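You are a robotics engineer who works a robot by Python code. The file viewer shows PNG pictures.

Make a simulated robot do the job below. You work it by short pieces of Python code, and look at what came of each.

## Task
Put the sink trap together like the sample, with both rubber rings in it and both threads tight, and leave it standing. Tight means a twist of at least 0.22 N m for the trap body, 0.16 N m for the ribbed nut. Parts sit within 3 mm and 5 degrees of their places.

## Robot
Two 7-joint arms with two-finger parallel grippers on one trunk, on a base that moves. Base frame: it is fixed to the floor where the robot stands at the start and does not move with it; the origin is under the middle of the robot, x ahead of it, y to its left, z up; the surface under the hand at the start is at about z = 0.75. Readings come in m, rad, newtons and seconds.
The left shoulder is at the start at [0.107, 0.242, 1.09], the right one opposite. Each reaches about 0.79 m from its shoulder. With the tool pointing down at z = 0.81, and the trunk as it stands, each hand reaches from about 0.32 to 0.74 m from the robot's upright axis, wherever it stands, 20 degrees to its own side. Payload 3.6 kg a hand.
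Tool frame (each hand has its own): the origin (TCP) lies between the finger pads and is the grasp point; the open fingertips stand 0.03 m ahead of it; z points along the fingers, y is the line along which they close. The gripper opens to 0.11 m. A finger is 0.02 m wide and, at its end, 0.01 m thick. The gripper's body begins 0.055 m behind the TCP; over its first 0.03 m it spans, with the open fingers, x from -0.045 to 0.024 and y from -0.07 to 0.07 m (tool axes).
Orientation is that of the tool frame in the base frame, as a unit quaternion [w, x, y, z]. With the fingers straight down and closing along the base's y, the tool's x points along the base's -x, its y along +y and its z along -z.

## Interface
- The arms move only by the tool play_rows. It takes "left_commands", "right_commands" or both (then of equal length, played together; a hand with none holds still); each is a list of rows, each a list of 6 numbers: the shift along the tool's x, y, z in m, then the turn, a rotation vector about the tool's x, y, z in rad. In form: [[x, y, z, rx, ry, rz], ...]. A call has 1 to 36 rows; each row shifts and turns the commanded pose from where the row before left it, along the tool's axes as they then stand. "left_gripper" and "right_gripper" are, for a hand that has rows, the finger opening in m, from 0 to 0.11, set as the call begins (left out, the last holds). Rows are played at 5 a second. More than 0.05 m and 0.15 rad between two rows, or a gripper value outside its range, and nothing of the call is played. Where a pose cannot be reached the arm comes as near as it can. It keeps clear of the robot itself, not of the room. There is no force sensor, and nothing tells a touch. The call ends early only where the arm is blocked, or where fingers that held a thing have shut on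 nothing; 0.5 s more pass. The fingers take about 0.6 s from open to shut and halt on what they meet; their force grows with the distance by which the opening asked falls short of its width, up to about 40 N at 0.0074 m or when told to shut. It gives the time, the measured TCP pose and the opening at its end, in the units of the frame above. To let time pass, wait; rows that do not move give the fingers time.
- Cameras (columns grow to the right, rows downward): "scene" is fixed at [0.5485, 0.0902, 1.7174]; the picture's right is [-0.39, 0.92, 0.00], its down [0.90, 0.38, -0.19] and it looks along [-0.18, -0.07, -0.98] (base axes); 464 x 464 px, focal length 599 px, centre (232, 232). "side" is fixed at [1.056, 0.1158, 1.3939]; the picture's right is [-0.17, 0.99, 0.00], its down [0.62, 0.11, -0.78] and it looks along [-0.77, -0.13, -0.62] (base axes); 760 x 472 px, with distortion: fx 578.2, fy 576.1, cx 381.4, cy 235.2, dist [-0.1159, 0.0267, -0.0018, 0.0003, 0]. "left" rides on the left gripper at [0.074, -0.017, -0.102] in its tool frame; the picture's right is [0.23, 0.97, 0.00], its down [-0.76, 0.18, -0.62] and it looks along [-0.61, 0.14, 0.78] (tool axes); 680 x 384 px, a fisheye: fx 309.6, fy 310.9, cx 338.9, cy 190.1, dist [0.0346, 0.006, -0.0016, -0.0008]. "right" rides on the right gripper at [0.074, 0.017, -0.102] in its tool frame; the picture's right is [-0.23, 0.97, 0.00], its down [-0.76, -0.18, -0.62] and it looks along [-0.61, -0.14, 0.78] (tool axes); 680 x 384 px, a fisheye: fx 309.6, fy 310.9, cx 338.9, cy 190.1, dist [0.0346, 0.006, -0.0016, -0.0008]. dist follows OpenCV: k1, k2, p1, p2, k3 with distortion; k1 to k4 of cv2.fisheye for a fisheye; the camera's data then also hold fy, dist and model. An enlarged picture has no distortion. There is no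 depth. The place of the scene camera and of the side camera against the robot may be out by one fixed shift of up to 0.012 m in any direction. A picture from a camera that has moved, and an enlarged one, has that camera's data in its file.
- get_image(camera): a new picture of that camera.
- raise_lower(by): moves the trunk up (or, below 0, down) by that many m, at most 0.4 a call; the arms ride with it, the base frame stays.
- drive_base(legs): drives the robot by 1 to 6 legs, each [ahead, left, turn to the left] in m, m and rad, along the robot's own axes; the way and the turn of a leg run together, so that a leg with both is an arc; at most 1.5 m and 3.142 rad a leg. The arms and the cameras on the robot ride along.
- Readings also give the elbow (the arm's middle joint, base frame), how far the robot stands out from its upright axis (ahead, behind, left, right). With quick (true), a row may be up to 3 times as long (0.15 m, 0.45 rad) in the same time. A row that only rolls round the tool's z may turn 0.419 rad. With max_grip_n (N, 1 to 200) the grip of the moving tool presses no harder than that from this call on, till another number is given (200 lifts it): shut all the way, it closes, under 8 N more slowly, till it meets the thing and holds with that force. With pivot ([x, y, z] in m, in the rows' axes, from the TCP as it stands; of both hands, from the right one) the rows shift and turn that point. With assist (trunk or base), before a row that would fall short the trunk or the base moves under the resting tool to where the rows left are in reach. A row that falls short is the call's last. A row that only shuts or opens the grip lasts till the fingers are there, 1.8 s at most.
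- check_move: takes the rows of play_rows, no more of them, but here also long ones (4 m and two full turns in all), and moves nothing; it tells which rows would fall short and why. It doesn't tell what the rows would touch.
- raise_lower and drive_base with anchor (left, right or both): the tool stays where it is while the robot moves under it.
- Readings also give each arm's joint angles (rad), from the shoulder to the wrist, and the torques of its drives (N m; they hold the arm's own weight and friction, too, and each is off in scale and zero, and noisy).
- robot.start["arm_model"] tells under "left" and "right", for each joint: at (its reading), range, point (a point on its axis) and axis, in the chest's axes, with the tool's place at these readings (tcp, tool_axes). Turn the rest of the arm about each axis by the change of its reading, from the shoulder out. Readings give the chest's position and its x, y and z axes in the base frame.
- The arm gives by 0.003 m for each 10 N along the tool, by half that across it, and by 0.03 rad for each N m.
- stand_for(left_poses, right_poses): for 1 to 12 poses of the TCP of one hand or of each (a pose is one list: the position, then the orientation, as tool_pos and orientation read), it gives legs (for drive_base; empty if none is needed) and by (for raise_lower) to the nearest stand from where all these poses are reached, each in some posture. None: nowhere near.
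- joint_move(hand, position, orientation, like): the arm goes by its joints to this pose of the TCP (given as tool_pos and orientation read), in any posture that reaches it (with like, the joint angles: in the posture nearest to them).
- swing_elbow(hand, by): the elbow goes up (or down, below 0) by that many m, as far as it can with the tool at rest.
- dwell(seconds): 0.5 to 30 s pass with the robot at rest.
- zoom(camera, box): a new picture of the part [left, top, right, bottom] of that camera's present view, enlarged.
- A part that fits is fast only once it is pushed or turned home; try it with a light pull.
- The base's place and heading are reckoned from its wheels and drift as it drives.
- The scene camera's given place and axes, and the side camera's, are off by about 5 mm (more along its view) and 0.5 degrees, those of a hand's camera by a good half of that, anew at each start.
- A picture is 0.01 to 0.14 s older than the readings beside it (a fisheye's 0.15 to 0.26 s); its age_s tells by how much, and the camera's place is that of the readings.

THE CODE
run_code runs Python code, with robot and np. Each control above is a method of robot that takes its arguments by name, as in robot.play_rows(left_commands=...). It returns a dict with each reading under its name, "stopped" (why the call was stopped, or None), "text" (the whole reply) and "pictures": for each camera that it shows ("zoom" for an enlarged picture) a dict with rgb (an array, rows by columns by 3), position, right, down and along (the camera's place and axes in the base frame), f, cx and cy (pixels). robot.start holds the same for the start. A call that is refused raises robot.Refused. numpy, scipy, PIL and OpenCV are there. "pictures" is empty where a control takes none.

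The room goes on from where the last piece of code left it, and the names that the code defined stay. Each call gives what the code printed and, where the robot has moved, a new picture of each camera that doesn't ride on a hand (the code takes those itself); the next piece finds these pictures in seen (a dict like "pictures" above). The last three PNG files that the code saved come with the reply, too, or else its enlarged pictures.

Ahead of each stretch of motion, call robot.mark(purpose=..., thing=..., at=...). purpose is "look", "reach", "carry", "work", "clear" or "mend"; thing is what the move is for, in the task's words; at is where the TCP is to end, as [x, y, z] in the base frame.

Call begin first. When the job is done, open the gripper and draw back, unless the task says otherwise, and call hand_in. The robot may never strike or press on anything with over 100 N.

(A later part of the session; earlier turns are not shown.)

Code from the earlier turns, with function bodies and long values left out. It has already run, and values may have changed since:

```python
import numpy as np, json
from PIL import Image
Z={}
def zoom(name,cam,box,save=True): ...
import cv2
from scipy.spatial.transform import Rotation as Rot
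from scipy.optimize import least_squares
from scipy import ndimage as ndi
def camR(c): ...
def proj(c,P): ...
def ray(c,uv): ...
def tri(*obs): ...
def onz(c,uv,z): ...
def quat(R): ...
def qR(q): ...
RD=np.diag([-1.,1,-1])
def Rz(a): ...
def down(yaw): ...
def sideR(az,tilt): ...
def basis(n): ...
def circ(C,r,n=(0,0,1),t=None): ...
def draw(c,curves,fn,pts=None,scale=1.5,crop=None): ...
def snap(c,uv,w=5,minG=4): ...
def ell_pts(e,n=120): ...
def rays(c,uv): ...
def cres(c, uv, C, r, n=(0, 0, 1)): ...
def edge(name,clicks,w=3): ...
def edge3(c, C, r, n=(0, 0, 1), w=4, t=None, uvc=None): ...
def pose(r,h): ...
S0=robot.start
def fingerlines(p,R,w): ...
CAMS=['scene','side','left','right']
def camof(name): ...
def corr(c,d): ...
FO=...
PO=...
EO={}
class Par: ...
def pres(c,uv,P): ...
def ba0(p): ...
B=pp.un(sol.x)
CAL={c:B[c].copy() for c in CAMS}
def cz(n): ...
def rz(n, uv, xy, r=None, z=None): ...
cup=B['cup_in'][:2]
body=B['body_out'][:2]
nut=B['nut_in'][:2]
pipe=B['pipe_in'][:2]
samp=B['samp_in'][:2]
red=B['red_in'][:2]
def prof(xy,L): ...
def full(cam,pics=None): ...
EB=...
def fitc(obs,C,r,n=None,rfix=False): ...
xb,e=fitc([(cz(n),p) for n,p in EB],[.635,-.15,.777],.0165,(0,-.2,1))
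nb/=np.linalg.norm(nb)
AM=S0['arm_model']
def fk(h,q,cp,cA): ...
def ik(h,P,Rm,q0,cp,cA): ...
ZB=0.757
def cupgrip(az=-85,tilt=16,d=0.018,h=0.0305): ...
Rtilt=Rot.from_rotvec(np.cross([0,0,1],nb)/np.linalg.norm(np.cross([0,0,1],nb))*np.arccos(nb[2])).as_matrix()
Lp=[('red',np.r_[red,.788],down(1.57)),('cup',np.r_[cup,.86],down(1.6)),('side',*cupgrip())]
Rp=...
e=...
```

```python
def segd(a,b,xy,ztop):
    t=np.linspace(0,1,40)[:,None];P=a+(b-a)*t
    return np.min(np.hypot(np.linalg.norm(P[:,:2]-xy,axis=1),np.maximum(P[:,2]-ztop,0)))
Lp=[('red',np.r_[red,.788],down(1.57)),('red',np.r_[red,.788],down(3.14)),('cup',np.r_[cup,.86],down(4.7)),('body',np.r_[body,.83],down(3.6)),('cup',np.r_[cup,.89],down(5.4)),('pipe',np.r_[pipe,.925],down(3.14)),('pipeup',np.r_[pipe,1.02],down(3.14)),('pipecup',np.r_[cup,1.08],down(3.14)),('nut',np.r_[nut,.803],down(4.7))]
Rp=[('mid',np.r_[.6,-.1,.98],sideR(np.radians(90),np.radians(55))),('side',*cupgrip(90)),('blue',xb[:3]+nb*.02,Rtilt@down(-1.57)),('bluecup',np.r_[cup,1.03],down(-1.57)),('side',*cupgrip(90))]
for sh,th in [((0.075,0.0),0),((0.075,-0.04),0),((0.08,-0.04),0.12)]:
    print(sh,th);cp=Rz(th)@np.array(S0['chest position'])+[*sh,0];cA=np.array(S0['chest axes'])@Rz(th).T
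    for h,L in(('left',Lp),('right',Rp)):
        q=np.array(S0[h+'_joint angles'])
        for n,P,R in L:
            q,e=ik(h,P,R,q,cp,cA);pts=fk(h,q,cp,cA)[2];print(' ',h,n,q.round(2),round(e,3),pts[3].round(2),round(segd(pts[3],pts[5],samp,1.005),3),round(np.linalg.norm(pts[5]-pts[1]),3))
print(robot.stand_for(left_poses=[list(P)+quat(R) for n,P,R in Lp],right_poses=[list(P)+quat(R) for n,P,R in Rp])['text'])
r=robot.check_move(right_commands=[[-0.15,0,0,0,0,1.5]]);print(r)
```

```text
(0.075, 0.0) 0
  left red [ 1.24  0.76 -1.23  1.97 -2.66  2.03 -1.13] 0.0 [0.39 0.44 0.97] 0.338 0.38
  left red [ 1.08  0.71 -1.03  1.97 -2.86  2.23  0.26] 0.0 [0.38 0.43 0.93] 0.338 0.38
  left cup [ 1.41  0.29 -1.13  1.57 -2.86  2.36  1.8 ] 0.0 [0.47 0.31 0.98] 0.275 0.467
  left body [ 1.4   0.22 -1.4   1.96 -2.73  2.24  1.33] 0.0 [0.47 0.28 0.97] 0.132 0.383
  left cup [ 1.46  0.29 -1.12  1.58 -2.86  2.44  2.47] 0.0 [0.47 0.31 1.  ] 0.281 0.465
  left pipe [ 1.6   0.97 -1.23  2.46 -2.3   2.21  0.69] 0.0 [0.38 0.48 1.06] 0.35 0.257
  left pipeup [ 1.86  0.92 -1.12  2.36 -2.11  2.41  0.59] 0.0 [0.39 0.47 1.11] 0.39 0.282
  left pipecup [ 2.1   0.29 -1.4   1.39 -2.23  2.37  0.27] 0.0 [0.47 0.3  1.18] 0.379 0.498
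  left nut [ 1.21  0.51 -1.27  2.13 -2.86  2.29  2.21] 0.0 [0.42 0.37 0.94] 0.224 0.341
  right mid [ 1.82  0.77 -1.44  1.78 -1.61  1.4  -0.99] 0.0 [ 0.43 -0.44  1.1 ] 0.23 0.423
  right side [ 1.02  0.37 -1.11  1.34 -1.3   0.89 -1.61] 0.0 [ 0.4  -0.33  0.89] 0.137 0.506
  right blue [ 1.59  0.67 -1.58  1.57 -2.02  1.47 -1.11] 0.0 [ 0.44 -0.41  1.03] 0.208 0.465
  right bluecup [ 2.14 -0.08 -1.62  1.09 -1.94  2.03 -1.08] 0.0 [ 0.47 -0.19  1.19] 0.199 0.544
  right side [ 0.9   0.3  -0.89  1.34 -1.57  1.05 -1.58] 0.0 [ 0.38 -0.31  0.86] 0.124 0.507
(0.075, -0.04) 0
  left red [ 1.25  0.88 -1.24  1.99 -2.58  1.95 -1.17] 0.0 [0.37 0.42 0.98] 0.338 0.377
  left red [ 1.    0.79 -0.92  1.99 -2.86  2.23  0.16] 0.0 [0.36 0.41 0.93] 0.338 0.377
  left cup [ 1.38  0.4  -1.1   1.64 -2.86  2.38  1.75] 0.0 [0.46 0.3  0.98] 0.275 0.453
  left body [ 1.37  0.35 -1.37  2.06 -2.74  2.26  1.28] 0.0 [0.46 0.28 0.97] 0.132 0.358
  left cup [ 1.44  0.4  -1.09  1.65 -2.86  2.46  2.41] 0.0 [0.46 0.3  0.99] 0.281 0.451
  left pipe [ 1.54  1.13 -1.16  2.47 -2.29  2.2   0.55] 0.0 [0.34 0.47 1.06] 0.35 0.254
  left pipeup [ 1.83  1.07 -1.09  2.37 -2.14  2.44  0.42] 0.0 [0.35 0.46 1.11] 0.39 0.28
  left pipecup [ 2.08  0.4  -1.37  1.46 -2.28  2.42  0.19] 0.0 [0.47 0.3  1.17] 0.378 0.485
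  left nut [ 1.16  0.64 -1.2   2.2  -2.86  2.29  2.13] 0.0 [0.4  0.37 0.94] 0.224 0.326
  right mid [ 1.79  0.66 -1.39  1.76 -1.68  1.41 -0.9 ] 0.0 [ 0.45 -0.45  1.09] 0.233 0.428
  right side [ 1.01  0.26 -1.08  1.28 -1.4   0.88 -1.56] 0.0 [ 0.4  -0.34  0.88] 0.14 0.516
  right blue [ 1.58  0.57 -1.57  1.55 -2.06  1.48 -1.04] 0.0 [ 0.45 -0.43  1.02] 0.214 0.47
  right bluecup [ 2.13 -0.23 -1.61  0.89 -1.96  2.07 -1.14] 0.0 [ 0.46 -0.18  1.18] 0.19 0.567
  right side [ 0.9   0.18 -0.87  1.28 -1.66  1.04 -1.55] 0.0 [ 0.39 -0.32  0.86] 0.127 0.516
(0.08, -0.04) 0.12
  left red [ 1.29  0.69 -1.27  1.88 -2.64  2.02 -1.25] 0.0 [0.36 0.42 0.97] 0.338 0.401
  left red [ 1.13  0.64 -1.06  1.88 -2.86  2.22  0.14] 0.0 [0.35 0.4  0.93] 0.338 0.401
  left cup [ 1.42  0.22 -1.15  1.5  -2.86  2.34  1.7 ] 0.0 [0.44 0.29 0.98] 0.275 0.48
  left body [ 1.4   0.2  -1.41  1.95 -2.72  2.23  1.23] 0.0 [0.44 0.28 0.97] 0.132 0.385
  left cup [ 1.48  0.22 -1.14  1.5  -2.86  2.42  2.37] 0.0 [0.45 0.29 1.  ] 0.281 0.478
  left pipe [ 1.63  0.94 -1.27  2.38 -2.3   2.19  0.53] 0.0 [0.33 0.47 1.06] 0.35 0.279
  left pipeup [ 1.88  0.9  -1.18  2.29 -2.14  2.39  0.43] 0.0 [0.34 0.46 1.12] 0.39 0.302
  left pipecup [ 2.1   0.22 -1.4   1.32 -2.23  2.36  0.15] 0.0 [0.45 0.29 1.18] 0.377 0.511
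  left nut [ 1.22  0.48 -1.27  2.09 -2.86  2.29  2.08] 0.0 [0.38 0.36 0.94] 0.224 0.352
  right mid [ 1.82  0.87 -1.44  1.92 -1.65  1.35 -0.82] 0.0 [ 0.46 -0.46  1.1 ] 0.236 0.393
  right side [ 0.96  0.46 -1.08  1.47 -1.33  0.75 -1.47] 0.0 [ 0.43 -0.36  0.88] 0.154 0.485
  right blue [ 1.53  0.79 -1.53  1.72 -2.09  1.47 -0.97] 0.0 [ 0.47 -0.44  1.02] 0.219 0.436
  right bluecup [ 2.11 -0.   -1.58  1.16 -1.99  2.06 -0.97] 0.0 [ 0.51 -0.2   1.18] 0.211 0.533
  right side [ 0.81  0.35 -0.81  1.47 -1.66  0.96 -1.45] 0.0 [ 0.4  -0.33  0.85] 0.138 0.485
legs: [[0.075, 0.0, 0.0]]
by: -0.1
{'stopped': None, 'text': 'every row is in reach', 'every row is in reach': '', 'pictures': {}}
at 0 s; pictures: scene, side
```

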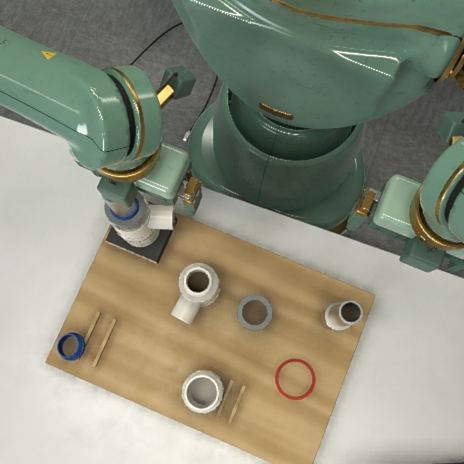

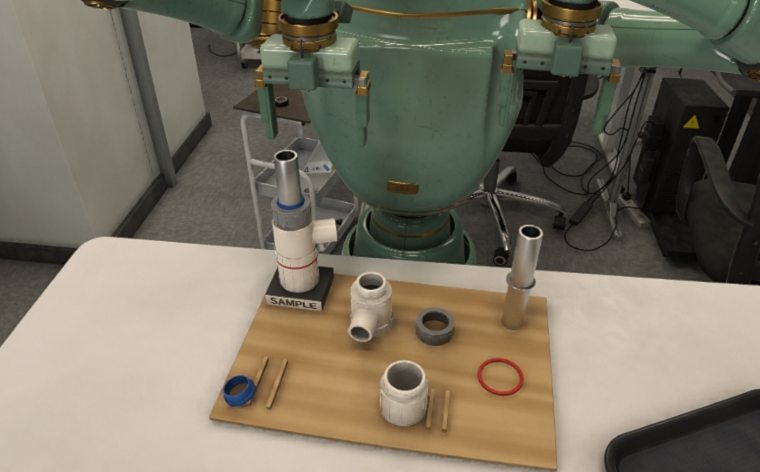

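```python
for h,L in(('left',Lp),('right',Rp)):
    for n,P,R in L:
        out=[]
        for sh in [(0,0),(0.06,0),(0.08,0)]:
            r=robot.stand_for(**{h+'_poses':[list(P-[*sh,0])+quat(R)]});out.append((r.get('legs'),r.get('by')))
        print(h,n,out)
```

```text
left red [([], 0.0), ([], 0.0), ([], 0.0)]
left red [([], 0.0), ([], 0.0), ([], 0.0)]
left cup [([[0.075, 0.0, 0.0]], 0.0), ([], 0.0), ([], 0.0)]
left body [([], 0.0), ([], 0.1), ([], -0.1)]
left cup [([[0.075, 0.0, 0.0]], 0.0), ([], 0.0), ([], 0.0)]
left pipe [([], 0.0), ([], 0.0), ([], 0.0)]
left pipeup [([], 0.0), ([], 0.0), ([], 0.0)]
left pipecup [([[0.075, -0.075, 0.0]], 0.0), ([[0.075, 0.0, 0.0]], 0.0), ([[0.075, 0.0, 0.0]], 0.0)]
left nut [([], 0.0), ([], 0.0), ([], 0.0)]
right mid [([], -0.1), ([], 0.0), ([], 0.0)]
right side [([], -0.2), ([], -0.1), ([], -0.1)]
right blue [([], -0.1), ([], 0.0), ([], 0.0)]
right bluecup [([[0.075, 0.15, 0.0]], 0.0), ([[0.075, 0.075, 0.0]], 0.0), ([[0.075, 0.0, 0.0]], 0.0)]
right side [([], -0.2), ([], -0.1), ([], -0.1)]
at 0 s; pictures: scene, side
```

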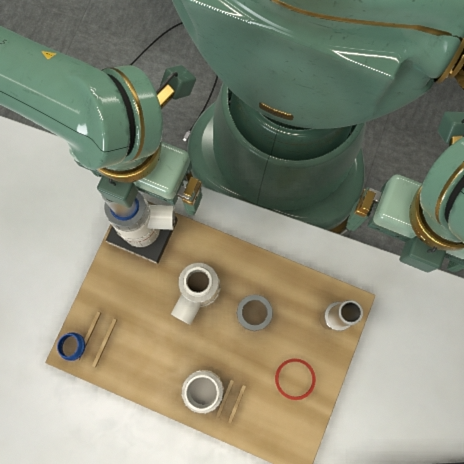

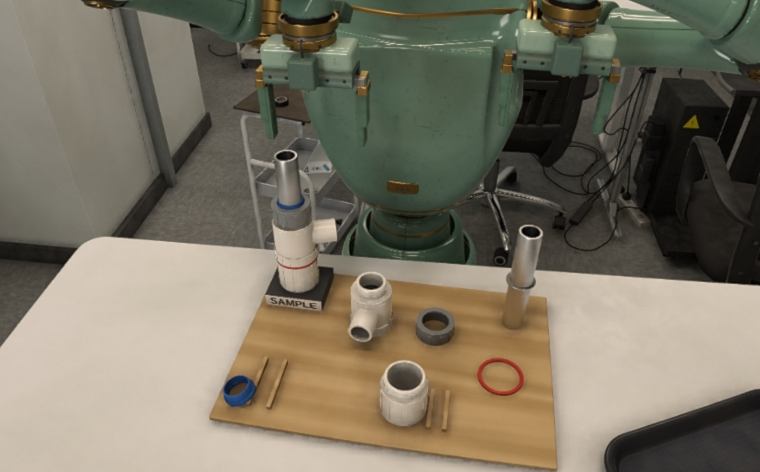

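```python
from scipy.interpolate import PchipInterpolator, CubicSpline
def eul(yaw,tilt=0,roll=0):
    # hand pointing down, turned by yaw about the vertical, then tilted so that the fingers swing toward the camera side
    return Rz(yaw)@RD@Rot.from_rotvec([0,tilt,0]).as_matrix()@Rot.from_rotvec([roll,0,0]).as_matrix()
def toeul(R,near=0):
    a=Rot.from_matrix(RD.T@R).as_euler('ZYX');y=-a[0];y+=2*np.pi*np.round((near-y)/(2*np.pi));return np.array([y,a[1],a[2]])
def path(W,v=0.04,w=0.135,n=None,ramp=2.5):
    W=np.array(W,float)
    d=np.maximum(np.linalg.norm(np.diff(W[:,:3],axis=0),axis=1)/v,np.linalg.norm(np.diff(W[:,3:],axis=0),axis=1)/w)+1e-6
    u=np.r_[0,np.cumsum(d**0.7)];f=PchipInterpolator(u,W)
    uu=np.linspace(0,u[-1],600);X=f(uu)
    ds=np.maximum(np.linalg.norm(np.diff(X[:,:3],axis=0),axis=1)/v,np.linalg.norm(np.diff(X[:,3:],axis=0),axis=1)/w)+1e-9
    s=np.r_[0,np.cumsum(ds)]
    def prof(n):
        k=np.arange(n)+0.5;return np.minimum(1,np.minimum(k+.2,n-k+.2)/ramp)
    m=1
    while prof(m).sum()<s[-1]: m+=1
    n=max(m,n or 0);pr=np.cumsum(prof(n));pr=pr/pr[-1]*s[-1]
    return f(np.interp(pr,s,uu))
def rows(x0,X):
    p,R=x0[:3],eul(*x0[3:]);out=[]
    for x in X:
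        R2=eul(*x[3:]);out.append([float(a) for a in np.r_[R.T@(x[:3]-p),Rot.from_matrix(R.T@R2).as_rotvec()]]);p,R=x[:3],R2
    return out
def meas(r,h,near=0):
    p,R=pose(r,h);return np.r_[p,toeul(R,near)]
D=np.radians
def W(xy,z,yaw,tilt=0,roll=0): return np.r_[xy[0],xy[1],z,D(yaw),D(tilt),D(roll)]
def sidew(back=0.018,az=95,tilt=16,h=0.0305,xy=None):
    R=sideR(D(az),D(tilt));P=np.r_[cup if xy is None else xy,ZB+h]-R[:,2]*back;return np.r_[P,toeul(R,-1.5)]
print(sidew(),np.abs(eul(*sidew()[3:])-sideR(D(95),D(16))).max())
def inv(w,sh=(0.08,0.004),th=0.1):
    w=w.copy();w[:3]=Rz(-th)@(w[:3]-[*sh,0]);w[3]-=th;return w
x0=meas(S0,'right')
Wr=[x0]+[inv(w) for w in [W((.6,-.08),1.0,-50,30),sidew(.11),sidew(),sidew(.09),W((.63,-.16),.86,-90,14),W((.63,-.16),.797,-90,14),W((.63,-.1),1.0,-90,0),W(cup,1.03,-90),W(cup,.93,-90)]]
X=path(Wr,v=0.08,w=0.3);print(len(X));print(robot.check_move(right_commands=rows(x0,X))['text'])
x0=meas(S0,'left')
Wl=[x0]+[inv(w) for w in [W(red,1.0,70),W(red,.788,120),W(cup,.87,150),W(cup,.84,150),W(cup,.89,320)]]
X=path(Wl,v=0.08,w=0.3);print(len(X));print(robot.check_move(left_commands=rows(x0,X))['text'])
```

```text
[ 0.6124  0.0478  0.7925 -1.4835  1.2915  0.    ] 2.7755575615628914e-16
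22
every row is in reach
22
every row is in reach
at 0 s; pictures: scene, side
```

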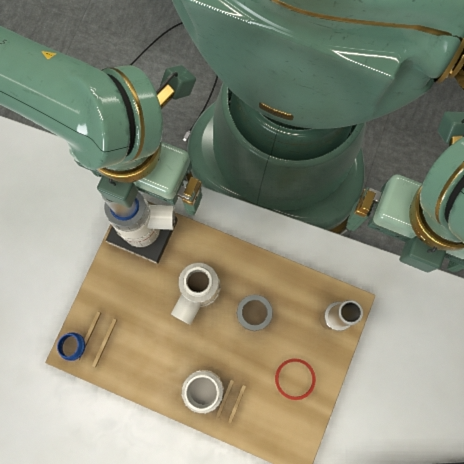

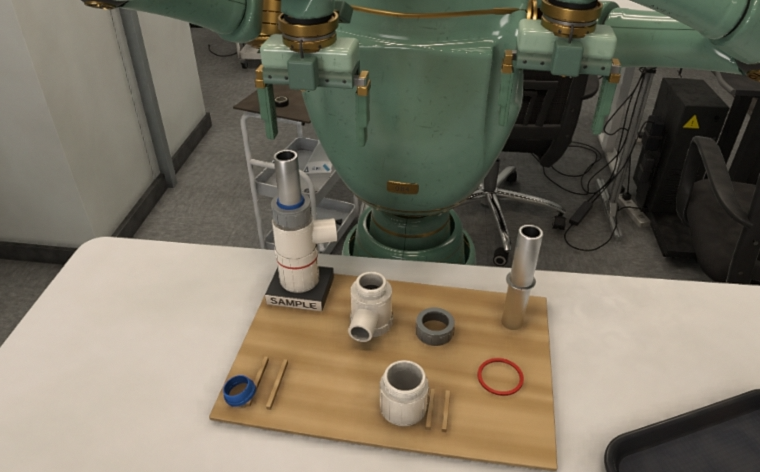

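```python
Wl=[x0]+[inv(w) for w in [W(pipe,1.0,70),W(pipe,.92,150),W(pipe,1.02,150),W((.58,.15),1.08,170)]]
X=path(Wl,v=0.08,w=0.3);t=robot.check_move(left_commands=rows(x0,X))['text'];print(t)
if t.startswith('every'):
    robot.mark(purpose='reach',thing='red rubber ring',at=[float(red[0]),float(red[1]),0.788])
    S=robot.drive_base(legs=[[0.08,0.0,0.1]]);print(S['text'])
    for c in ['left','right']:
        r=robot.get_image(camera=c); Image.fromarray(r['pictures'][c]['rgb']).save(c+'.png')
    print(r.keys())
```

```text
every row is in reach
time: 1.9
left_tool_pos: [0.411, 0.2518, 1.075]
left_orientation: [-0.001, -0.049, 0.999, 0.0]
left_gripper_width: 0.1101
left_joint angles: [2.138, 0.951, -1.232, 2.288, -1.916, 2.395, -2.588]
left_joint torques: [6.97, -2.78, 4.81, -3.17, -0.03, 0.0, -0.03]
left_elbow: [0.3304, 0.5139, 1.161]
right_tool_pos: [0.4916, -0.041, 1.0543]
right_orientation: [-0.001, -0.05, 0.999, -0.001]
right_gripper_width: 0.1099
right_joint angles: [2.307, 0.517, -1.581, 2.021, -1.716, 1.944, -2.269]
right_joint torques: [11.43, 0.45, 8.16, -3.09, -0.02, -0.08, 0.11]
right_elbow: [0.4786, -0.328, 1.2278]
trunk travel left (down, up): [-0.208, 0.555]
robot x, y, heading: [0.0791, 0.0064, 0.099]
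stands out: [0.462, 0.314, 0.549, 0.428]
chest position: [0.1698, 0.0129, 1.0953]
chest axes: [[0.9656, 0.0952, -0.2422], [-0.0982, 0.9952, 0.0], [0.241, 0.0238, 0.9702]]
dict_keys(['stopped', 'text', 'taken', 'pictures'])
at 2 s; pictures: scene, side, left.png, right.png
```

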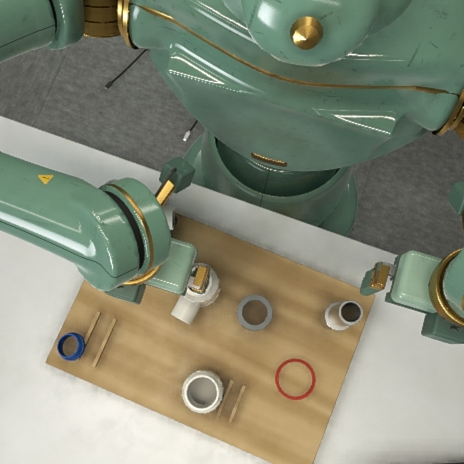

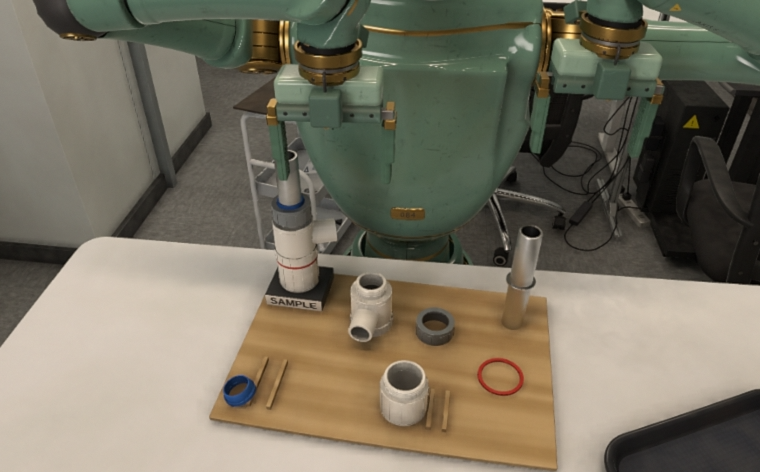

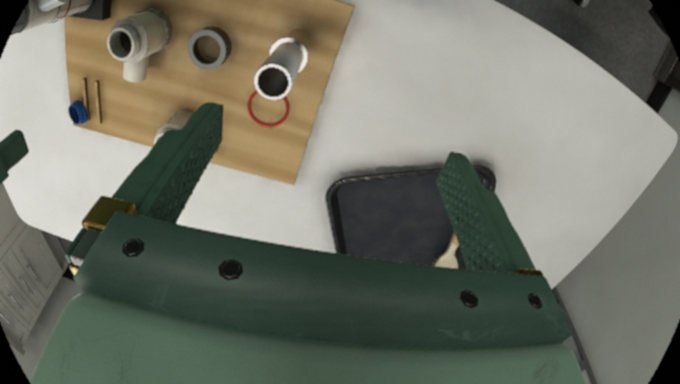

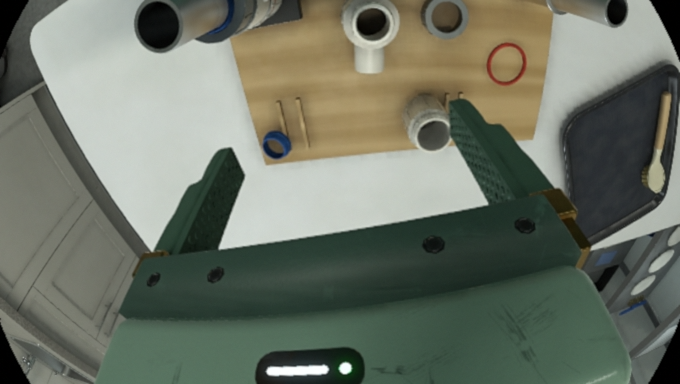

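```python
def zoomat(cam,P,half,name=None):
    base=robot.get_image(camera=cam)['pictures'][cam] if cam in('left','right') else S0['pictures'][cam]
    c=corr(base,CAL[cam]);uv=proj(c,np.array(P))[0];d=np.linalg.norm(np.array(P)-c['position']);hp=half/d*c['f']
    H,Wd=base['rgb'].shape[:2]
    box=[max(0,uv[0]-hp),max(0,uv[1]-hp),min(Wd,uv[0]+hp),min(H,uv[1]+hp)]
    z=robot.zoom(camera=cam,box=[int(round(b)) for b in box])['pictures']['zoom'];z['cam']=cam
    if name: Z[name]=z
    return z
def cc_(z): return corr(z,CAL[z['cam']])
def gradmag(c):
    im=ndi.gaussian_filter(c['rgb'].astype(float),(1.2,1.2,0));return np.gradient(im,axis=1),np.gradient(im,axis=0)
def findc(c,C,r,n=(0,0,1),rng=25,w=3):
    uv=proj(c,circ(C,r,n,np.linspace(0,2*np.pi,72,endpoint=False)));gx,gy=gradmag(c)
    tg=np.roll(uv,-1,0)-np.roll(uv,1,0);tg/=np.linalg.norm(tg,axis=1)[:,None];nr=np.c_[tg[:,1],-tg[:,0]]
    H,Wd=gx.shape[:2];best=(-1,0,0)
    for dx in range(-rng,rng+1):
        for dy in range(-rng,rng+1):
            q=(uv+[dx,dy]).astype(int);q[:,0]=np.clip(q[:,0],0,Wd-1);q[:,1]=np.clip(q[:,1],0,H-1)
            g=np.linalg.norm(gx[q[:,1],q[:,0]]*nr[:,:1]+gy[q[:,1],q[:,0]]*nr[:,1:],axis=1)
            s=np.sqrt(g).sum()
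            if s>best[0]: best=(s,dx,dy)
    return edge(c,uv[::3]+best[1:],w)
def sheet(items,fn,cols=4,sz=(360,320)):
    tiles=[]
    for c,p in items:
        lo=np.maximum(p.min(0)-25,0);hi=p.max(0)+25
        tiles.append(cv2.resize(draw(c,[],None,pts=p,scale=2,crop=[*lo,*hi]),sz,interpolation=cv2.INTER_AREA))
    cols=min(cols,len(tiles))
    while len(tiles)%cols: tiles.append(tiles[0]*0)
    Image.fromarray(np.vstack([np.hstack(tiles[i:i+cols]) for i in range(0,len(tiles),cols)])).save(fn)
OB=[]
for cam,k in [('left','pipe_in'),('left','nut_in'),('left','body_out'),('right','cup_in'),('right','red_in'),('right','samp_in'),('right','nut_in'),('right','pipe_in')]:
    z=zoomat(cam,B[k][:3],0.06);p=findc(cc_(z),B[k][:3],B[k][3]);OB.append((k,z,p))
    s=least_squares(lambda x:cres(cc_(z),p,np.r_[x[:2],B[k][2]],x[2])*1000,B[k][[0,1,3]],x_scale=.001)
    print(cam,k,(s.x-B[k][[0,1,3]])*1000)
sheet([(z,p) for k,z,p in OB],'a.png')
```

```text
left pipe_in [ 0.51   -1.3929  0.065 ]
left nut_in [ 0.1419 -1.5982  0.1847]
left body_out [-0.2957 -1.4531 -0.0663]
right cup_in [ 1.1592 -2.1345  0.2044]
right red_in [ 1.3965 -1.5863  0.1753]
right samp_in [-0.7435 -2.1632  0.162 ]
right nut_in [ 0.7278 -1.625   0.143 ]
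right pipe_in [ 0.6191 -0.93    0.0427]
at 2 s; pictures: a.png
```

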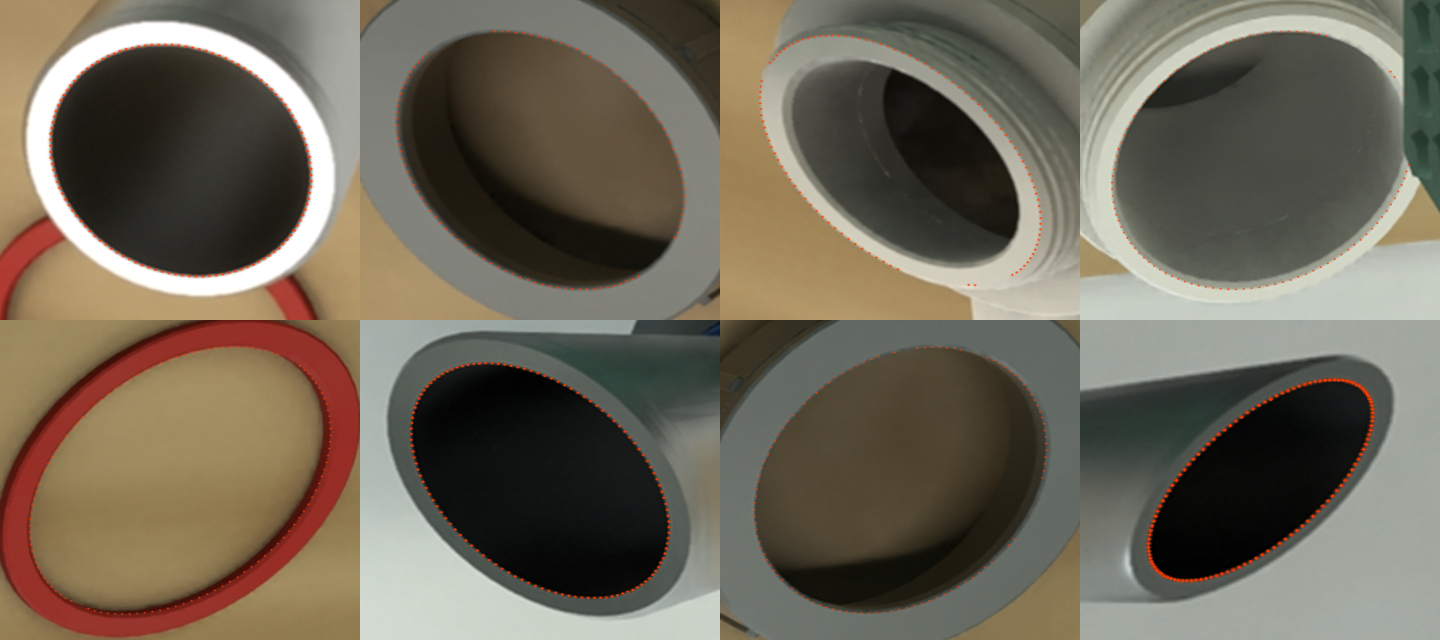

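```python
def odo(xy,d=(0.0003,-0.0016,-0.004)):
    c=np.array([0.47,0.06]);return c+Rz(d[2])[:2,:2]@(np.array(xy)-c)+d[:2]
cup,body,nut,pipe,samp,red=[odo(B[k][:2]) for k in ['cup_in','body_out','nut_in','pipe_in','samp_in','red_in']]
CMD={h:meas(S,h) for h in('left','right')}
LOG=[]
def report(r,hs=('left','right')):
    print('t',r['time'],'stopped',r['stopped'])
    for h in hs:
        m=meas(r,h,CMD[h][3]);e=m-CMD[h]
        print(' ',h,m[:3],np.degrees(m[3:]).round(1),'err mm',(e[:3]*1000).round(1),'deg',np.degrees(e[3:]).round(2),'w',r[h+'_gripper_width'])
        print('     q',r[h+'_joint angles'],'tq',r[h+'_joint torques'],'elbow',r[h+'_elbow'])
def play(XL=None,XR=None,lg=None,rg=None,check=True,quiet=False,**kw):
    global S
    X={h:np.array(x) for h,x in(('left',XL),('right',XR)) if x is not None}
    a={h+'_commands':rows(CMD[h],x) for h,x in X.items()}
    for h in X: a[h+'_commands']=[[0.0 if abs(v)<1e-9 else v for v in row] for row in a[h+'_commands']]
    if check:
        t=robot.check_move(**a)['text']
        if not t.startswith('every'): print('NOT PLAYED:',t);raise RuntimeError('check')
    if lg is not None: a['left_gripper']=lg
    if rg is not None: a['right_gripper']=rg
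    S=robot.play_rows(**a,**kw);LOG.append(S)
    for h,x in X.items(): CMD[h]=x[-1].copy()
    if not quiet or S['stopped']: report(S,tuple(X))
    if S['stopped']: print(S['text']);raise RuntimeError('stopped')
    return S
def go(L=None,R=None,v=0.04,w=0.135,n=None,**kw):
    Ws={h:[CMD[h]]+list(x) for h,x in(('left',L),('right',R)) if x is not None}
    n=max(len(path(x,v,w,n)) for x in Ws.values())
    X={h:path(x,v,w,n) for h,x in Ws.items()}
    return play(X.get('left'),X.get('right'),**kw)
def mark(p,t,w): robot.mark(purpose=p,thing=t,at=[float(a) for a in w[:3]])
mark('reach','red rubber ring',W(red,.788,120))
go(L=[W((red[0]-.005,red[1]+.003),.96,85),W(red,.825,120)],R=[W((.585,-.06),1.0,-40,28),sidew(.12,tilt=28)],lg=0.08,rg=0.09)
print(S['text']);print(S['pictures'].keys())
for c in ['left','right']:
    r=robot.get_image(camera=c); Image.fromarray(r['pictures'][c]['rgb']).save(c+'.png')
```

```text
t 6.4 stopped None
  left [0.5434 0.1879 0.8273] [119.9   0.3  -0.2] err mm [2.2 0.3 2.3] deg [-0.1   0.27 -0.24] w 0.0802
     q [1.417, 0.627, -1.326, 1.927, -2.566, 2.066, -0.6] tq [10.79, 0.45, 6.32, 2.0, 0.06, 0.13, -0.07] elbow [0.3967, 0.4388, 0.9914]
  right [ 0.6189 -0.0426  0.8452] [-85.   62.2  -0. ] err mm [-1.5  0.1  1.4] deg [ 0.02  0.25 -0.  ] w 0.0903
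     q [1.262, 0.822, -1.295, 1.646, -1.199, 0.953, -1.494] tq [13.76, 2.42, 9.59, 2.7, 0.57, -0.01, 0.13] elbow [0.4353, -0.4163, 0.973]
time: 6.4
left_tool_pos: [0.5434, 0.1879, 0.8273]
left_orientation: [0.003, 0.866, -0.501, 0.001]
left_gripper_width: 0.0802
left_joint angles: [1.417, 0.627, -1.326, 1.927, -2.566, 2.066, -0.6]
left_joint torques: [10.79, 0.45, 6.32, 2.0, 0.06, 0.13, -0.07]
left_elbow: [0.3967, 0.4388, 0.9914]
right_tool_pos: [0.6189, -0.0426, 0.8452]
right_orientation: [-0.381, 0.578, 0.631, 0.349]
right_gripper_width: 0.0903
right_joint angles: [1.262, 0.822, -1.295, 1.646, -1.199, 0.953, -1.494]
right_joint torques: [13.76, 2.42, 9.59, 2.7, 0.57, -0.01, 0.13]
right_elbow: [0.4353, -0.4163, 0.973]
left joints allow a turn about the tool's z of: [2.793, -3.84]
right joints allow a turn about the tool's z of: [5.411, -1.571]
trunk travel left (down, up): [-0.208, 0.555]
robot x, y, heading: [0.0789, 0.0064, 0.099]
stands out: [0.59, 0.314, 0.469, 0.524]
chest position: [0.169, 0.0136, 1.0956]
chest axes: [[0.9657, 0.0951, -0.2417], [-0.098, 0.9952, 0.0], [0.2406, 0.0237, 0.9703]]
dict_keys([])
at 6 s; pictures: scene, side, left.png, right.png
```

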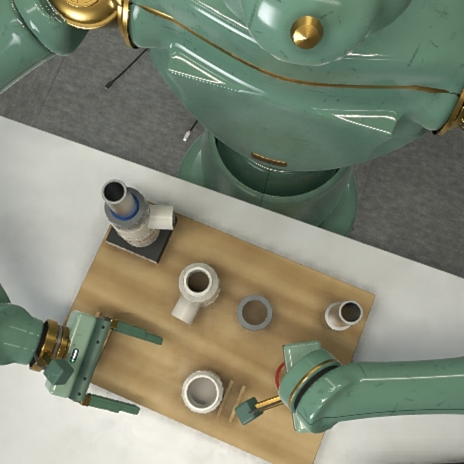

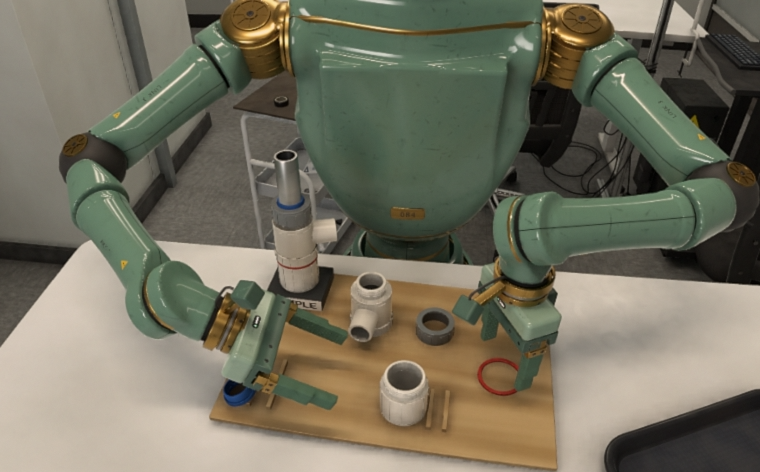

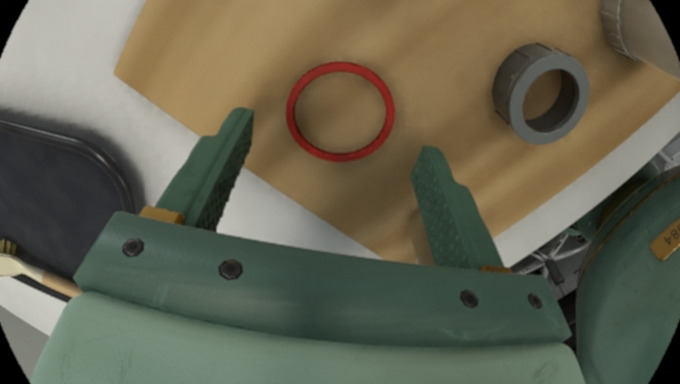

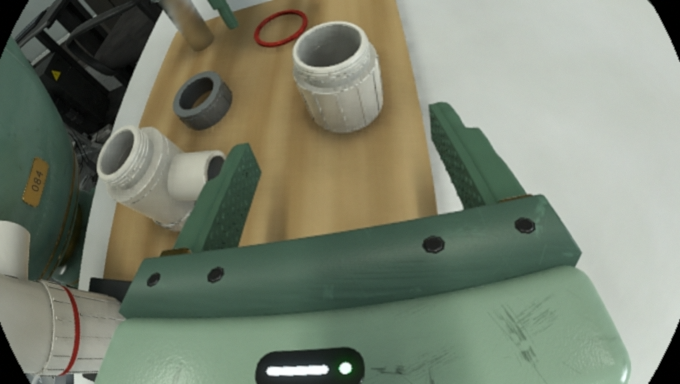

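```python
from skimage import measure as _m
```

```text
Traceback (most recent call last):
  File "code22", line 2, in <module>
    from skimage import measure as _m
ModuleNotFoundError: No module named 'skimage'
at 6 s; pictures: none, as the robot has not moved
```

```python
def colf(c,kind):
    im=c['rgb'].astype(float)+2
    if kind=='red': v=(im[...,0]-im[...,1])/(im[...,0]+im[...,1])
    elif kind=='blue': v=(im[...,2]-im[...,0])/(im[...,2]+im[...,0])
    return v
def ringsil(c,C,ri=.0263,ro=.0313,th=.0033,tol=0.0025,n=(0,0,1)):
    v=ndi.gaussian_filter(colf(c,'red'),0.6);v4=cv2.resize(v,None,fx=4,fy=4,interpolation=cv2.INTER_LINEAR)
    cs,_=cv2.findContours((v4>0.38).astype(np.uint8),cv2.RETR_LIST,cv2.CHAIN_APPROX_NONE)
    p=(np.vstack([k[:,0] for k in cs if len(k)>200])+0.5)/4;p=p[::max(1,len(p)//300)]
    mid=cres(c,p,np.array(C)-[0,0,th/2],(ri+ro)/2,n)
    ok=np.abs(mid)<0.004+tol
    gy,gx=np.gradient(ndi.gaussian_filter(v,1.5));q=p.astype(int);g=np.c_[gx[q[:,1],q[:,0]],gy[q[:,1],q[:,0]]]
    rad=p-proj(c,np.array(C));cosang=np.sum(g*rad,1)/np.linalg.norm(g,axis=1)/np.linalg.norm(rad,axis=1)
    return p[ok&(cosang>0.5)],p[ok&(cosang<-0.5)]
def ringres(c,pi,po,C,ri,ro,th,n=(0,0,1)):
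    n=np.array(n,float)/np.linalg.norm(n);C2=np.array(C)-n*th
    return np.r_[np.maximum(cres(c,pi,C,ri,n),cres(c,pi,C2,ri,n)),np.minimum(cres(c,po,C,ro,n),cres(c,po,C2,ro,n))]
for n in Z: Z[n].setdefault('cam',camof(n))
# observation lists: (feature, picture, pose-id, points)
OBS=[(k,Z[n],0,p) for k,o in EO.items() for n,p in o if k!='red_in']+[(k,z,1,p) for k,z,p in OB if k!='red_in']
RO=[(Z[n],0,*ringsil(cz(n),B['red_in'][:3])) for n in ['s_cup','t_nutred','r_a']]+[(OB[4][1],1,*ringsil(cc_(OB[4][1]),[*red,.7604]))]
new=[]
for cam in ['left','right']:
    z=zoomat(cam,[*red,.76],0.05);RO.append((z,2,*ringsil(cc_(z),[*red,.7604])));new.append((z,np.vstack(RO[-1][2:])))
for cam,k in [('left','nut_in'),('right','cup_in'),('right','nut_in'),('right','body_out')]:
    C=np.r_[odo(B[k][:2]),B[k][2]];z=zoomat(cam,C,0.05);p=findc(cc_(z),C,B[k][3]);OBS.append((k,z,2,p));new.append((z,p))
z=zoomat('scene',B['samp_in'][:3],0.05);p=findc(cc_(z),B['samp_in'][:3],.0129);OBS.append(('samp_in',z,0,p));new.append((z,p))
sheet(new+[(RO[0][0],np.vstack(RO[0][2:]))],'a.png')
```

```text
at 6 s; pictures: a.png
```

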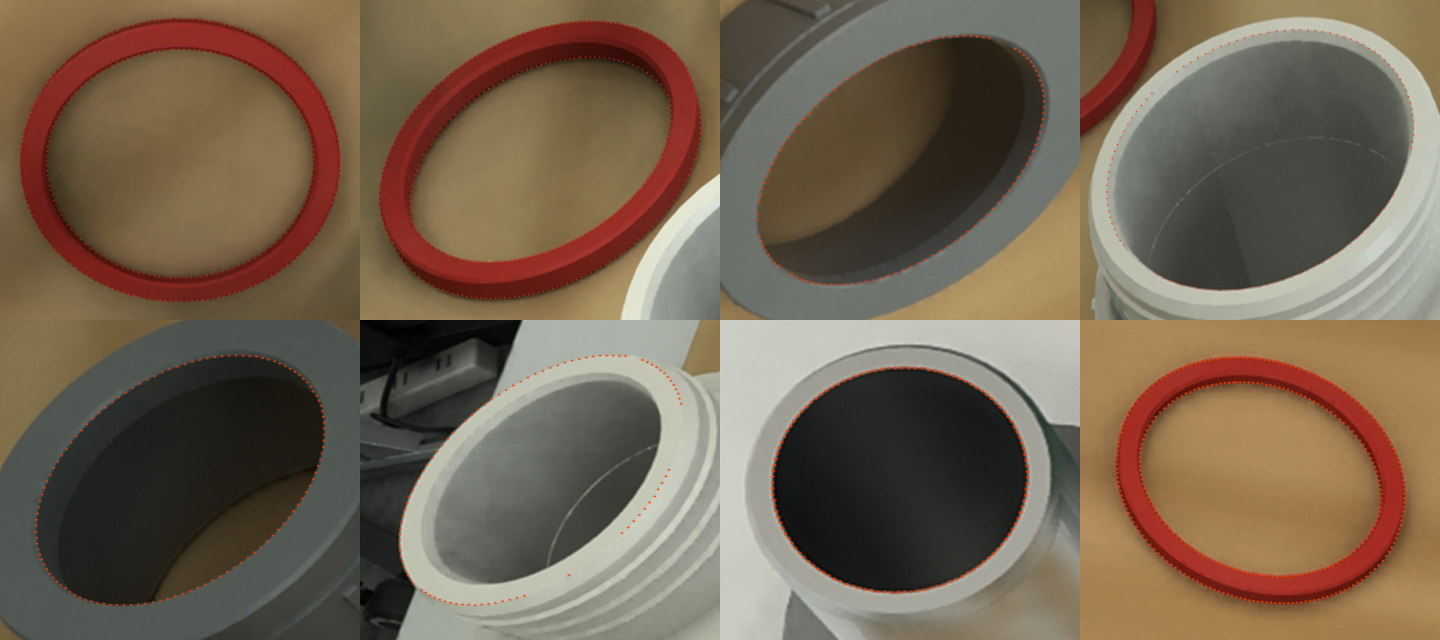

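```python
def move_cam(c,R,t):
    o=dict(c);o['position']=R@c['position']+t
    for k in('right','down','along'): o[k]=R@c[k]
    return o
def odoT(d):
    R=Rz(d[2]);c=np.array([.47,.06,0]);return R,c-R@c+[d[0],d[1],0]
def camP(p,z,i):
    c=corr(z,p[z['cam']])
    if z['cam'] in('left','right'): c=corr(c,p['n%s%d'%(z['cam'],i)])
    if i==0 or z['cam'] in('scene','side'): c=move_cam(c,*odoT(p['odo']))
    return c
def ba1(p):
    R=[];Ro,to=odoT(p['odo'])
    for n,h,(sx,sy),uv in FO:
        P,Rm=pose(S0,h)
        if n[0]!='s':  # tool frame exactly as the picture's own data have it
            pass
        X=P+Rm@(p['fin']*[sx,sy,1]);R.append(pres(corr(Z[n],p[camof(n)]),uv,X)/(0.0002 if n[0]!='s' else 0.0006))
    for k,obs in PO.items():
        for n,uv in obs: R.append(pres(camP(p,Z[n],0),uv,np.r_[p[k],p['zb']])/0.001)
    for k,z,i,pts in OBS:
        q=pts[::4];R.append(cres(camP(p,z,i),q,p[k][:3],p[k][3])/(0.0002 if 'pipe' in k or 'samp' in k else 0.0004)/np.sqrt(len(q)/4))
    for z,i,pi,po in RO:
        r=ringres(camP(p,z,i),pi[::5],po[::5],p['red_in'][:3],p['red_in'][3],*p['rr']);R.append(r/0.0002/np.sqrt(len(r)/4))
    for c in CAMS:
        if c in('scene','side'):
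            dp=p[c][:3]-camR(S0['pictures'][c])@p['shift'];R+= [dp/[.004,.004,.008],p[c][3:]/0.007]
        else: R+=[p[c][:3]/[.002,.002,.004],p[c][3:]/0.004]
    for k in p:
        if k.startswith(('nleft','nright')): R.append(p[k]/[.0003,.0003,.0003,.0012,.0012,.0012])
    R+=[p['shift']/0.006,(p['fin']-[0.01,0.0558,0.03])/[.0004,.0005,.0004],p['odo']/[.004,.004,.01]]
    return np.concatenate(R)
init={k:v for k,v in B.items() if k not in('dl','dr')};init.update(odo=[.0003,-.0016,-.004],rr=[.0313,.0033])
for h in('left','right'):
    for i in range(3): init['n%s%d'%(h,i)]=np.zeros(6)
def runba(init):
    pp=Par(**init);sol=least_squares(lambda x:ba1(pp.un(x)),pp.x0,x_scale=0.001,max_nfev=8)
    return pp.un(sol.x),pp.un(np.sqrt(np.diag(np.linalg.inv(sol.jac.T@sol.jac)))),sol.cost*2
B1,sd,cost=runba(init);print(cost)
for k in B1: print(k,B1[k],sd[k])
```

```text
66.57370383882292
scene [-0.0052 -0.0098  0.0015 -0.0055 -0.0024 -0.0019] [0.0013 0.0012 0.001  0.0015 0.0016 0.0013]
side [-0.0032 -0.0034  0.0006 -0.0062 -0.0008  0.001 ] [0.002  0.002  0.0009 0.0026 0.0025 0.001 ]
left [ 0.0012 -0.0016  0.0037  0.0009  0.0029 -0.0003] [0.0003 0.0003 0.0005 0.0017 0.0014 0.0012]
right [-0.0014  0.0029 -0.0022 -0.0023  0.0008 -0.0001] [0.0002 0.0003 0.0005 0.0012 0.0012 0.001 ]
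shift [-0.0043 -0.0051  0.001 ] [0.0031 0.0028 0.0037]
fin [0.0099 0.0561 0.0302] [0.0001 0.0001 0.0003]
zb [0.7565] [0.0008]
A [0.3689 0.2591] [0.0007 0.0007]
B [ 0.6686 -0.1815] [0.0008 0.0008]
C [0.6687 0.2593] [0.0012 0.001 ]
D [ 0.3686 -0.1806] [0.0009 0.001 ]
pipe_in [0.4335 0.2045 0.9319 0.0129] [0.0003 0.0003 0.0004 0.    ]
samp_in [ 0.4181 -0.1271  1.0051  0.0129] [0.0004 0.0004 0.0004 0.0001]
body_out [ 0.4654 -0.0042  0.8401  0.0206] [0.0003 0.0003 0.0005 0.0001]
nut_in [0.471  0.091  0.7816 0.0197] [0.0003 0.0003 0.0005 0.0001]
red_in [0.54   0.1886 0.7612 0.0267] [0.0003 0.0003 0.0005 0.0001]
cup_in [0.61   0.0637 0.824  0.0221] [0.0003 0.0003 0.0005 0.0001]
odo [-0.0006 -0.0012 -0.0029] [0.0004 0.0004 0.0013]
rr [0.0311 0.003 ] [0.0001 0.0003]
nleft0 [-0.      0.0001 -0.0001  0.0008  0.0004 -0.0002] [0.0003 0.0003 0.0003 0.001  0.001  0.001 ]
nleft1 [ 0.0001 -0.0001 -0.0001 -0.0005 -0.0002 -0.    ] [0.0003 0.0003 0.0003 0.001  0.001  0.001 ]
nleft2 [ 0.0003 -0.0005 -0.0002 -0.0015 -0.0009  0.0002] [0.0003 0.0003 0.0003 0.0011 0.0011 0.0011]
nright0 [ 0.      0.0002 -0.      0.0007 -0.0002 -0.0004] [0.0002 0.0003 0.0003 0.0009 0.0009 0.001 ]
nright1 [ 0.0003 -0.0005  0.0002 -0.0015 -0.0007 -0.0002] [0.0003 0.0002 0.0002 0.0009 0.0009 0.001 ]
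nright2 [ 0.0002 -0.0001  0.     -0.0005 -0.0006 -0.0001] [0.0003 0.0003 0.0003 0.0011 0.001  0.0011]
at 6 s; pictures: none, as the robot has not moved
```

```python
CAL={c:B1[c].copy() for c in CAMS};ODO=B1['odo'].copy()
def cc_(z):
    c=corr(z,CAL[z['cam']])
    return move_cam(c,*odoT(ODO)) if z['cam'] in('scene','side') else c
cup,body,nut,pipe,samp,red=[B1[k][:2].copy() for k in ['cup_in','body_out','nut_in','pipe_in','samp_in','red_in']]
ZB=0.7575
def rebase(h): CMD[h]=meas(S,h,CMD[h][3])
def fitring(obs,C,tilt=False,zfix=False):
    def f(x):
        n=(x[3],x[4],1)
        return np.concatenate([ringres(c,pi,po,x[:3],.0267,.0311,.003,n) for c,pi,po in obs]+[x[3:5]*(1e-4 if tilt else 100),[(x[2]-C[2])*(100 if zfix else 0)]])*1000
    s=least_squares(f,np.r_[C,0,0],loss='soft_l1',f_scale=.2,x_scale=.001);return s.x,np.sqrt(np.mean(s.fun**2))
z,i,pi,po=RO[4]
print(fitring([(cc_(z),pi,po)],[*red,.7612]),fitring([(cc_(z),pi,po)],[*red,.7612],zfix=True))
xr=fitring([(cc_(z),pi,po)],[*red,.7612],zfix=True)[0]
rebase('left');rebase('right')
go(L=[W((xr[:2]+red)/2,.7885,120)],v=0.015)
z=zoomat('left',[*red,.76],0.055);pi,po=ringsil(cc_(z),[*red,.7612]);print(fitring([(cc_(z),pi,po)],[*red,.7612]),fitring([(cc_(z),pi,po)],[*red,.7612],zfix=True))
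Image.fromarray(z['rgb']).save('a.png')
z=zoomat('right',[*red,.765],0.06);Image.fromarray(z['rgb']).save('b.png')
z=zoomat('side',[*red,.765],0.05);Image.fromarray(z['rgb']).save('c.png')
```

```text
(array([ 0.5398,  0.1896,  0.7615, -0.    ,  0.    ]), np.float64(0.11779501621637369)) (array([ 0.5397,  0.1897,  0.7612,  0.    , -0.    ]), np.float64(0.1253888444856555))
t 7.5 stopped None
  left [0.5375 0.1895 0.789 ] [120.4  -0.1   0.1] err mm [-2.4  0.4  0.5] deg [ 0.41 -0.06  0.1 ] w 0.0801
     q [1.384, 0.632, -1.4, 1.909, -2.566, 1.953, -0.536] tq [8.64, -0.29, 5.38, 1.8, -0.01, -0.33, 0.0] elbow [0.3972, 0.4394, 0.9839]
(array([ 0.5414,  0.1889,  0.7592, -0.    ,  0.    ]), np.float64(0.09600604896440096)) (array([ 0.5419,  0.1884,  0.7612, -0.    ,  0.    ]), np.float64(0.4341453891215964))
at 8 s; pictures: scene, side, a.png, b.png, c.png
```

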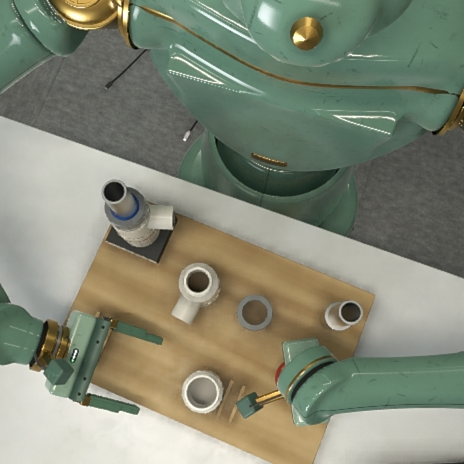

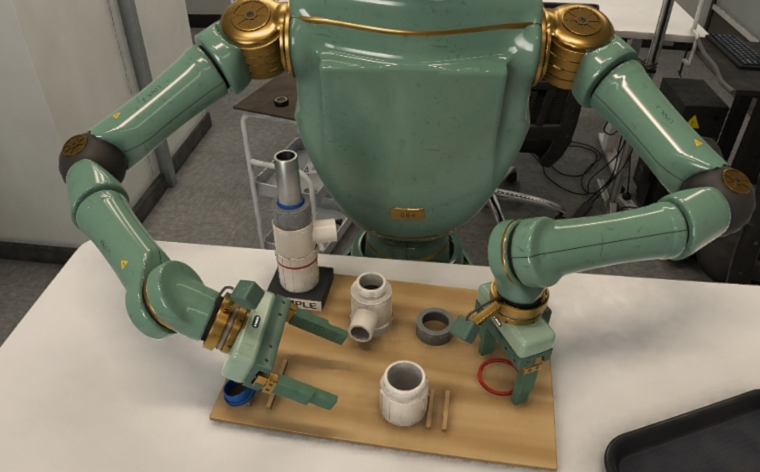

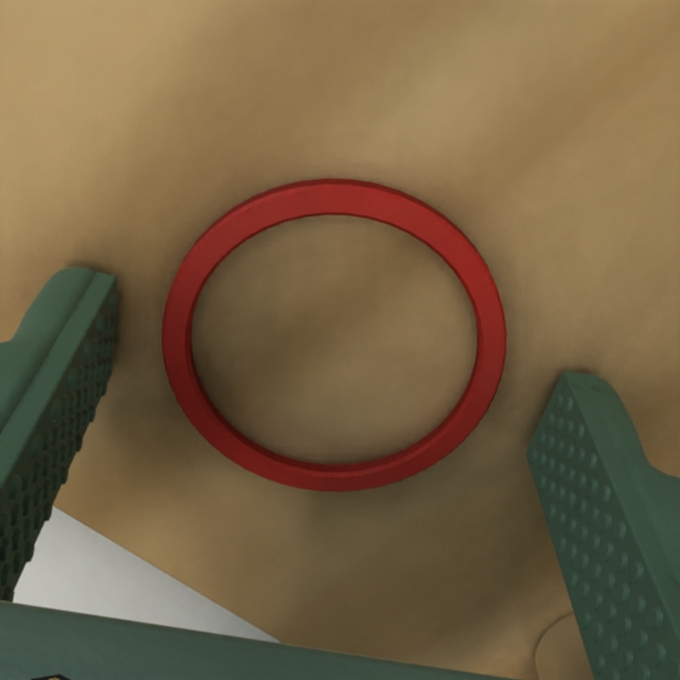

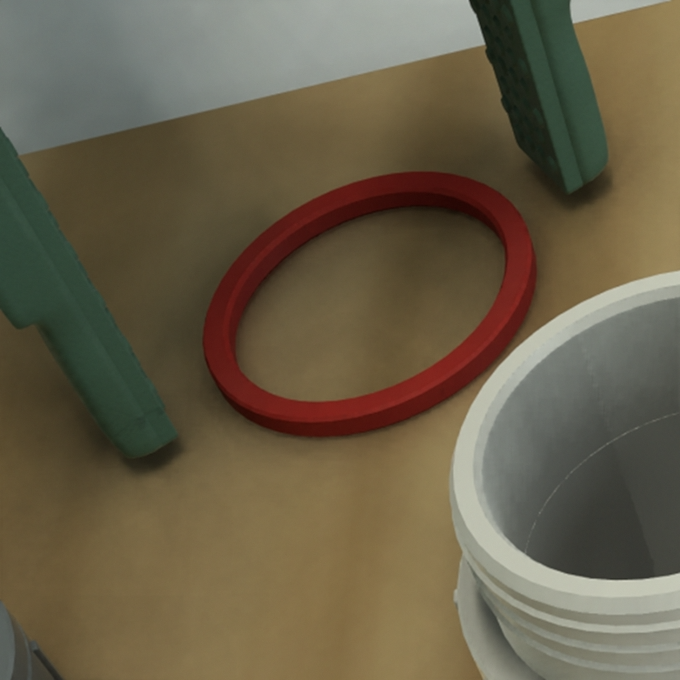

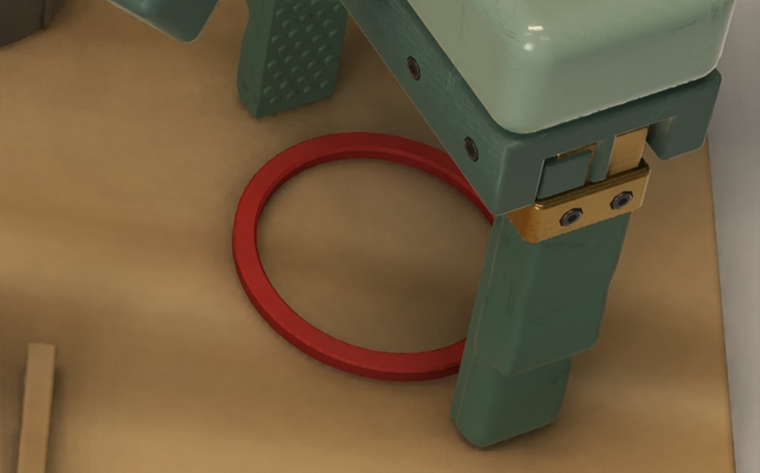

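```python
HE={}
for h in('left','right'):
    p,R=pose(S0,h);c=S0['pictures'][h];print(h,R.T@(c['position']-p),R.T@camR(c).T)
    s=1 if h=='right' else -1
    al=np.array([-0.6058,-s*0.1407,0.7831]);rt=np.array([-s*0.2264,0.974,0]);al/=np.linalg.norm(al);rt-=al*(rt@al);rt/=np.linalg.norm(rt)
    HE[h]=(np.array([0.074,s*0.0172,-0.1023]),np.c_[rt,np.cross(al,rt),al])
def tcp_of(c,h):
    R=camR(c).T@HE[h][1].T;U,_,V=np.linalg.svd(R);R=U@V;return c['position']-R@HE[h][0],R
def now(h):
    r=robot.get_image(camera=h);c=r['pictures'][h];p,R=tcp_of(c,h);return np.r_[p,toeul(R,CMD[h][3])]
for i in range(2): print(now('left'),now('right'))
print('earlier',tcp_of(RO[4][0],'left')[0],np.degrees(toeul(tcp_of(RO[4][0],'left')[1],2)))
z=zoomat('left',[*red,.76],0.055);print(z['age_s']);pi,po=ringsil(cc_(z),[*red,.7612]);print(fitring([(cc_(z),pi,po)],[*red,.7612]),fitring([(cc_(z),pi,po)],[*red,.7612],zfix=True))
x=now('left')
z=zoomat('right',[*red,.765],0.06);draw(cc_(z),fingerlines(x[:3],eul(*x[3:]),.0822)+[circ([*red,.7612],.0311)],'a.png')
z=zoomat('side',[*red,.765],0.05);draw(cc_(z),fingerlines(x[:3],eul(*x[3:]),.0822)+[circ([*red,.7612],.0311)],'b.png')
```

```text
left [ 0.0741 -0.0174 -0.1023] [[ 0.226  -0.7615 -0.6074]
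 [ 0.9741  0.1763  0.1414]
 [-0.0005 -0.6237  0.7816]]
right [ 0.0743  0.0183 -0.1022] [[-0.2264 -0.7627 -0.6058]
 [ 0.974  -0.1774 -0.1406]
 [-0.0002 -0.6219  0.7831]]
[ 0.5386  0.191   0.7887  2.0999 -0.0052  0.001 ] [ 0.6195 -0.0432  0.8435 -1.4862  1.0847  0.0033]
[ 0.5386  0.191   0.7887  2.0999 -0.0052  0.001 ] [ 0.6195 -0.0432  0.8435 -1.4862  1.0847  0.0033]
earlier [0.5415 0.1907 0.825 ] [119.9645   0.2266  -0.2317]
0.196
(array([ 0.5414,  0.1889,  0.7592, -0.    ,  0.    ]), np.float64(0.09835223534084442)) (array([ 0.5419,  0.1884,  0.7612, -0.    ,  0.    ]), np.float64(0.4331219360093855))
at 8 s; pictures: a.png, b.png
```

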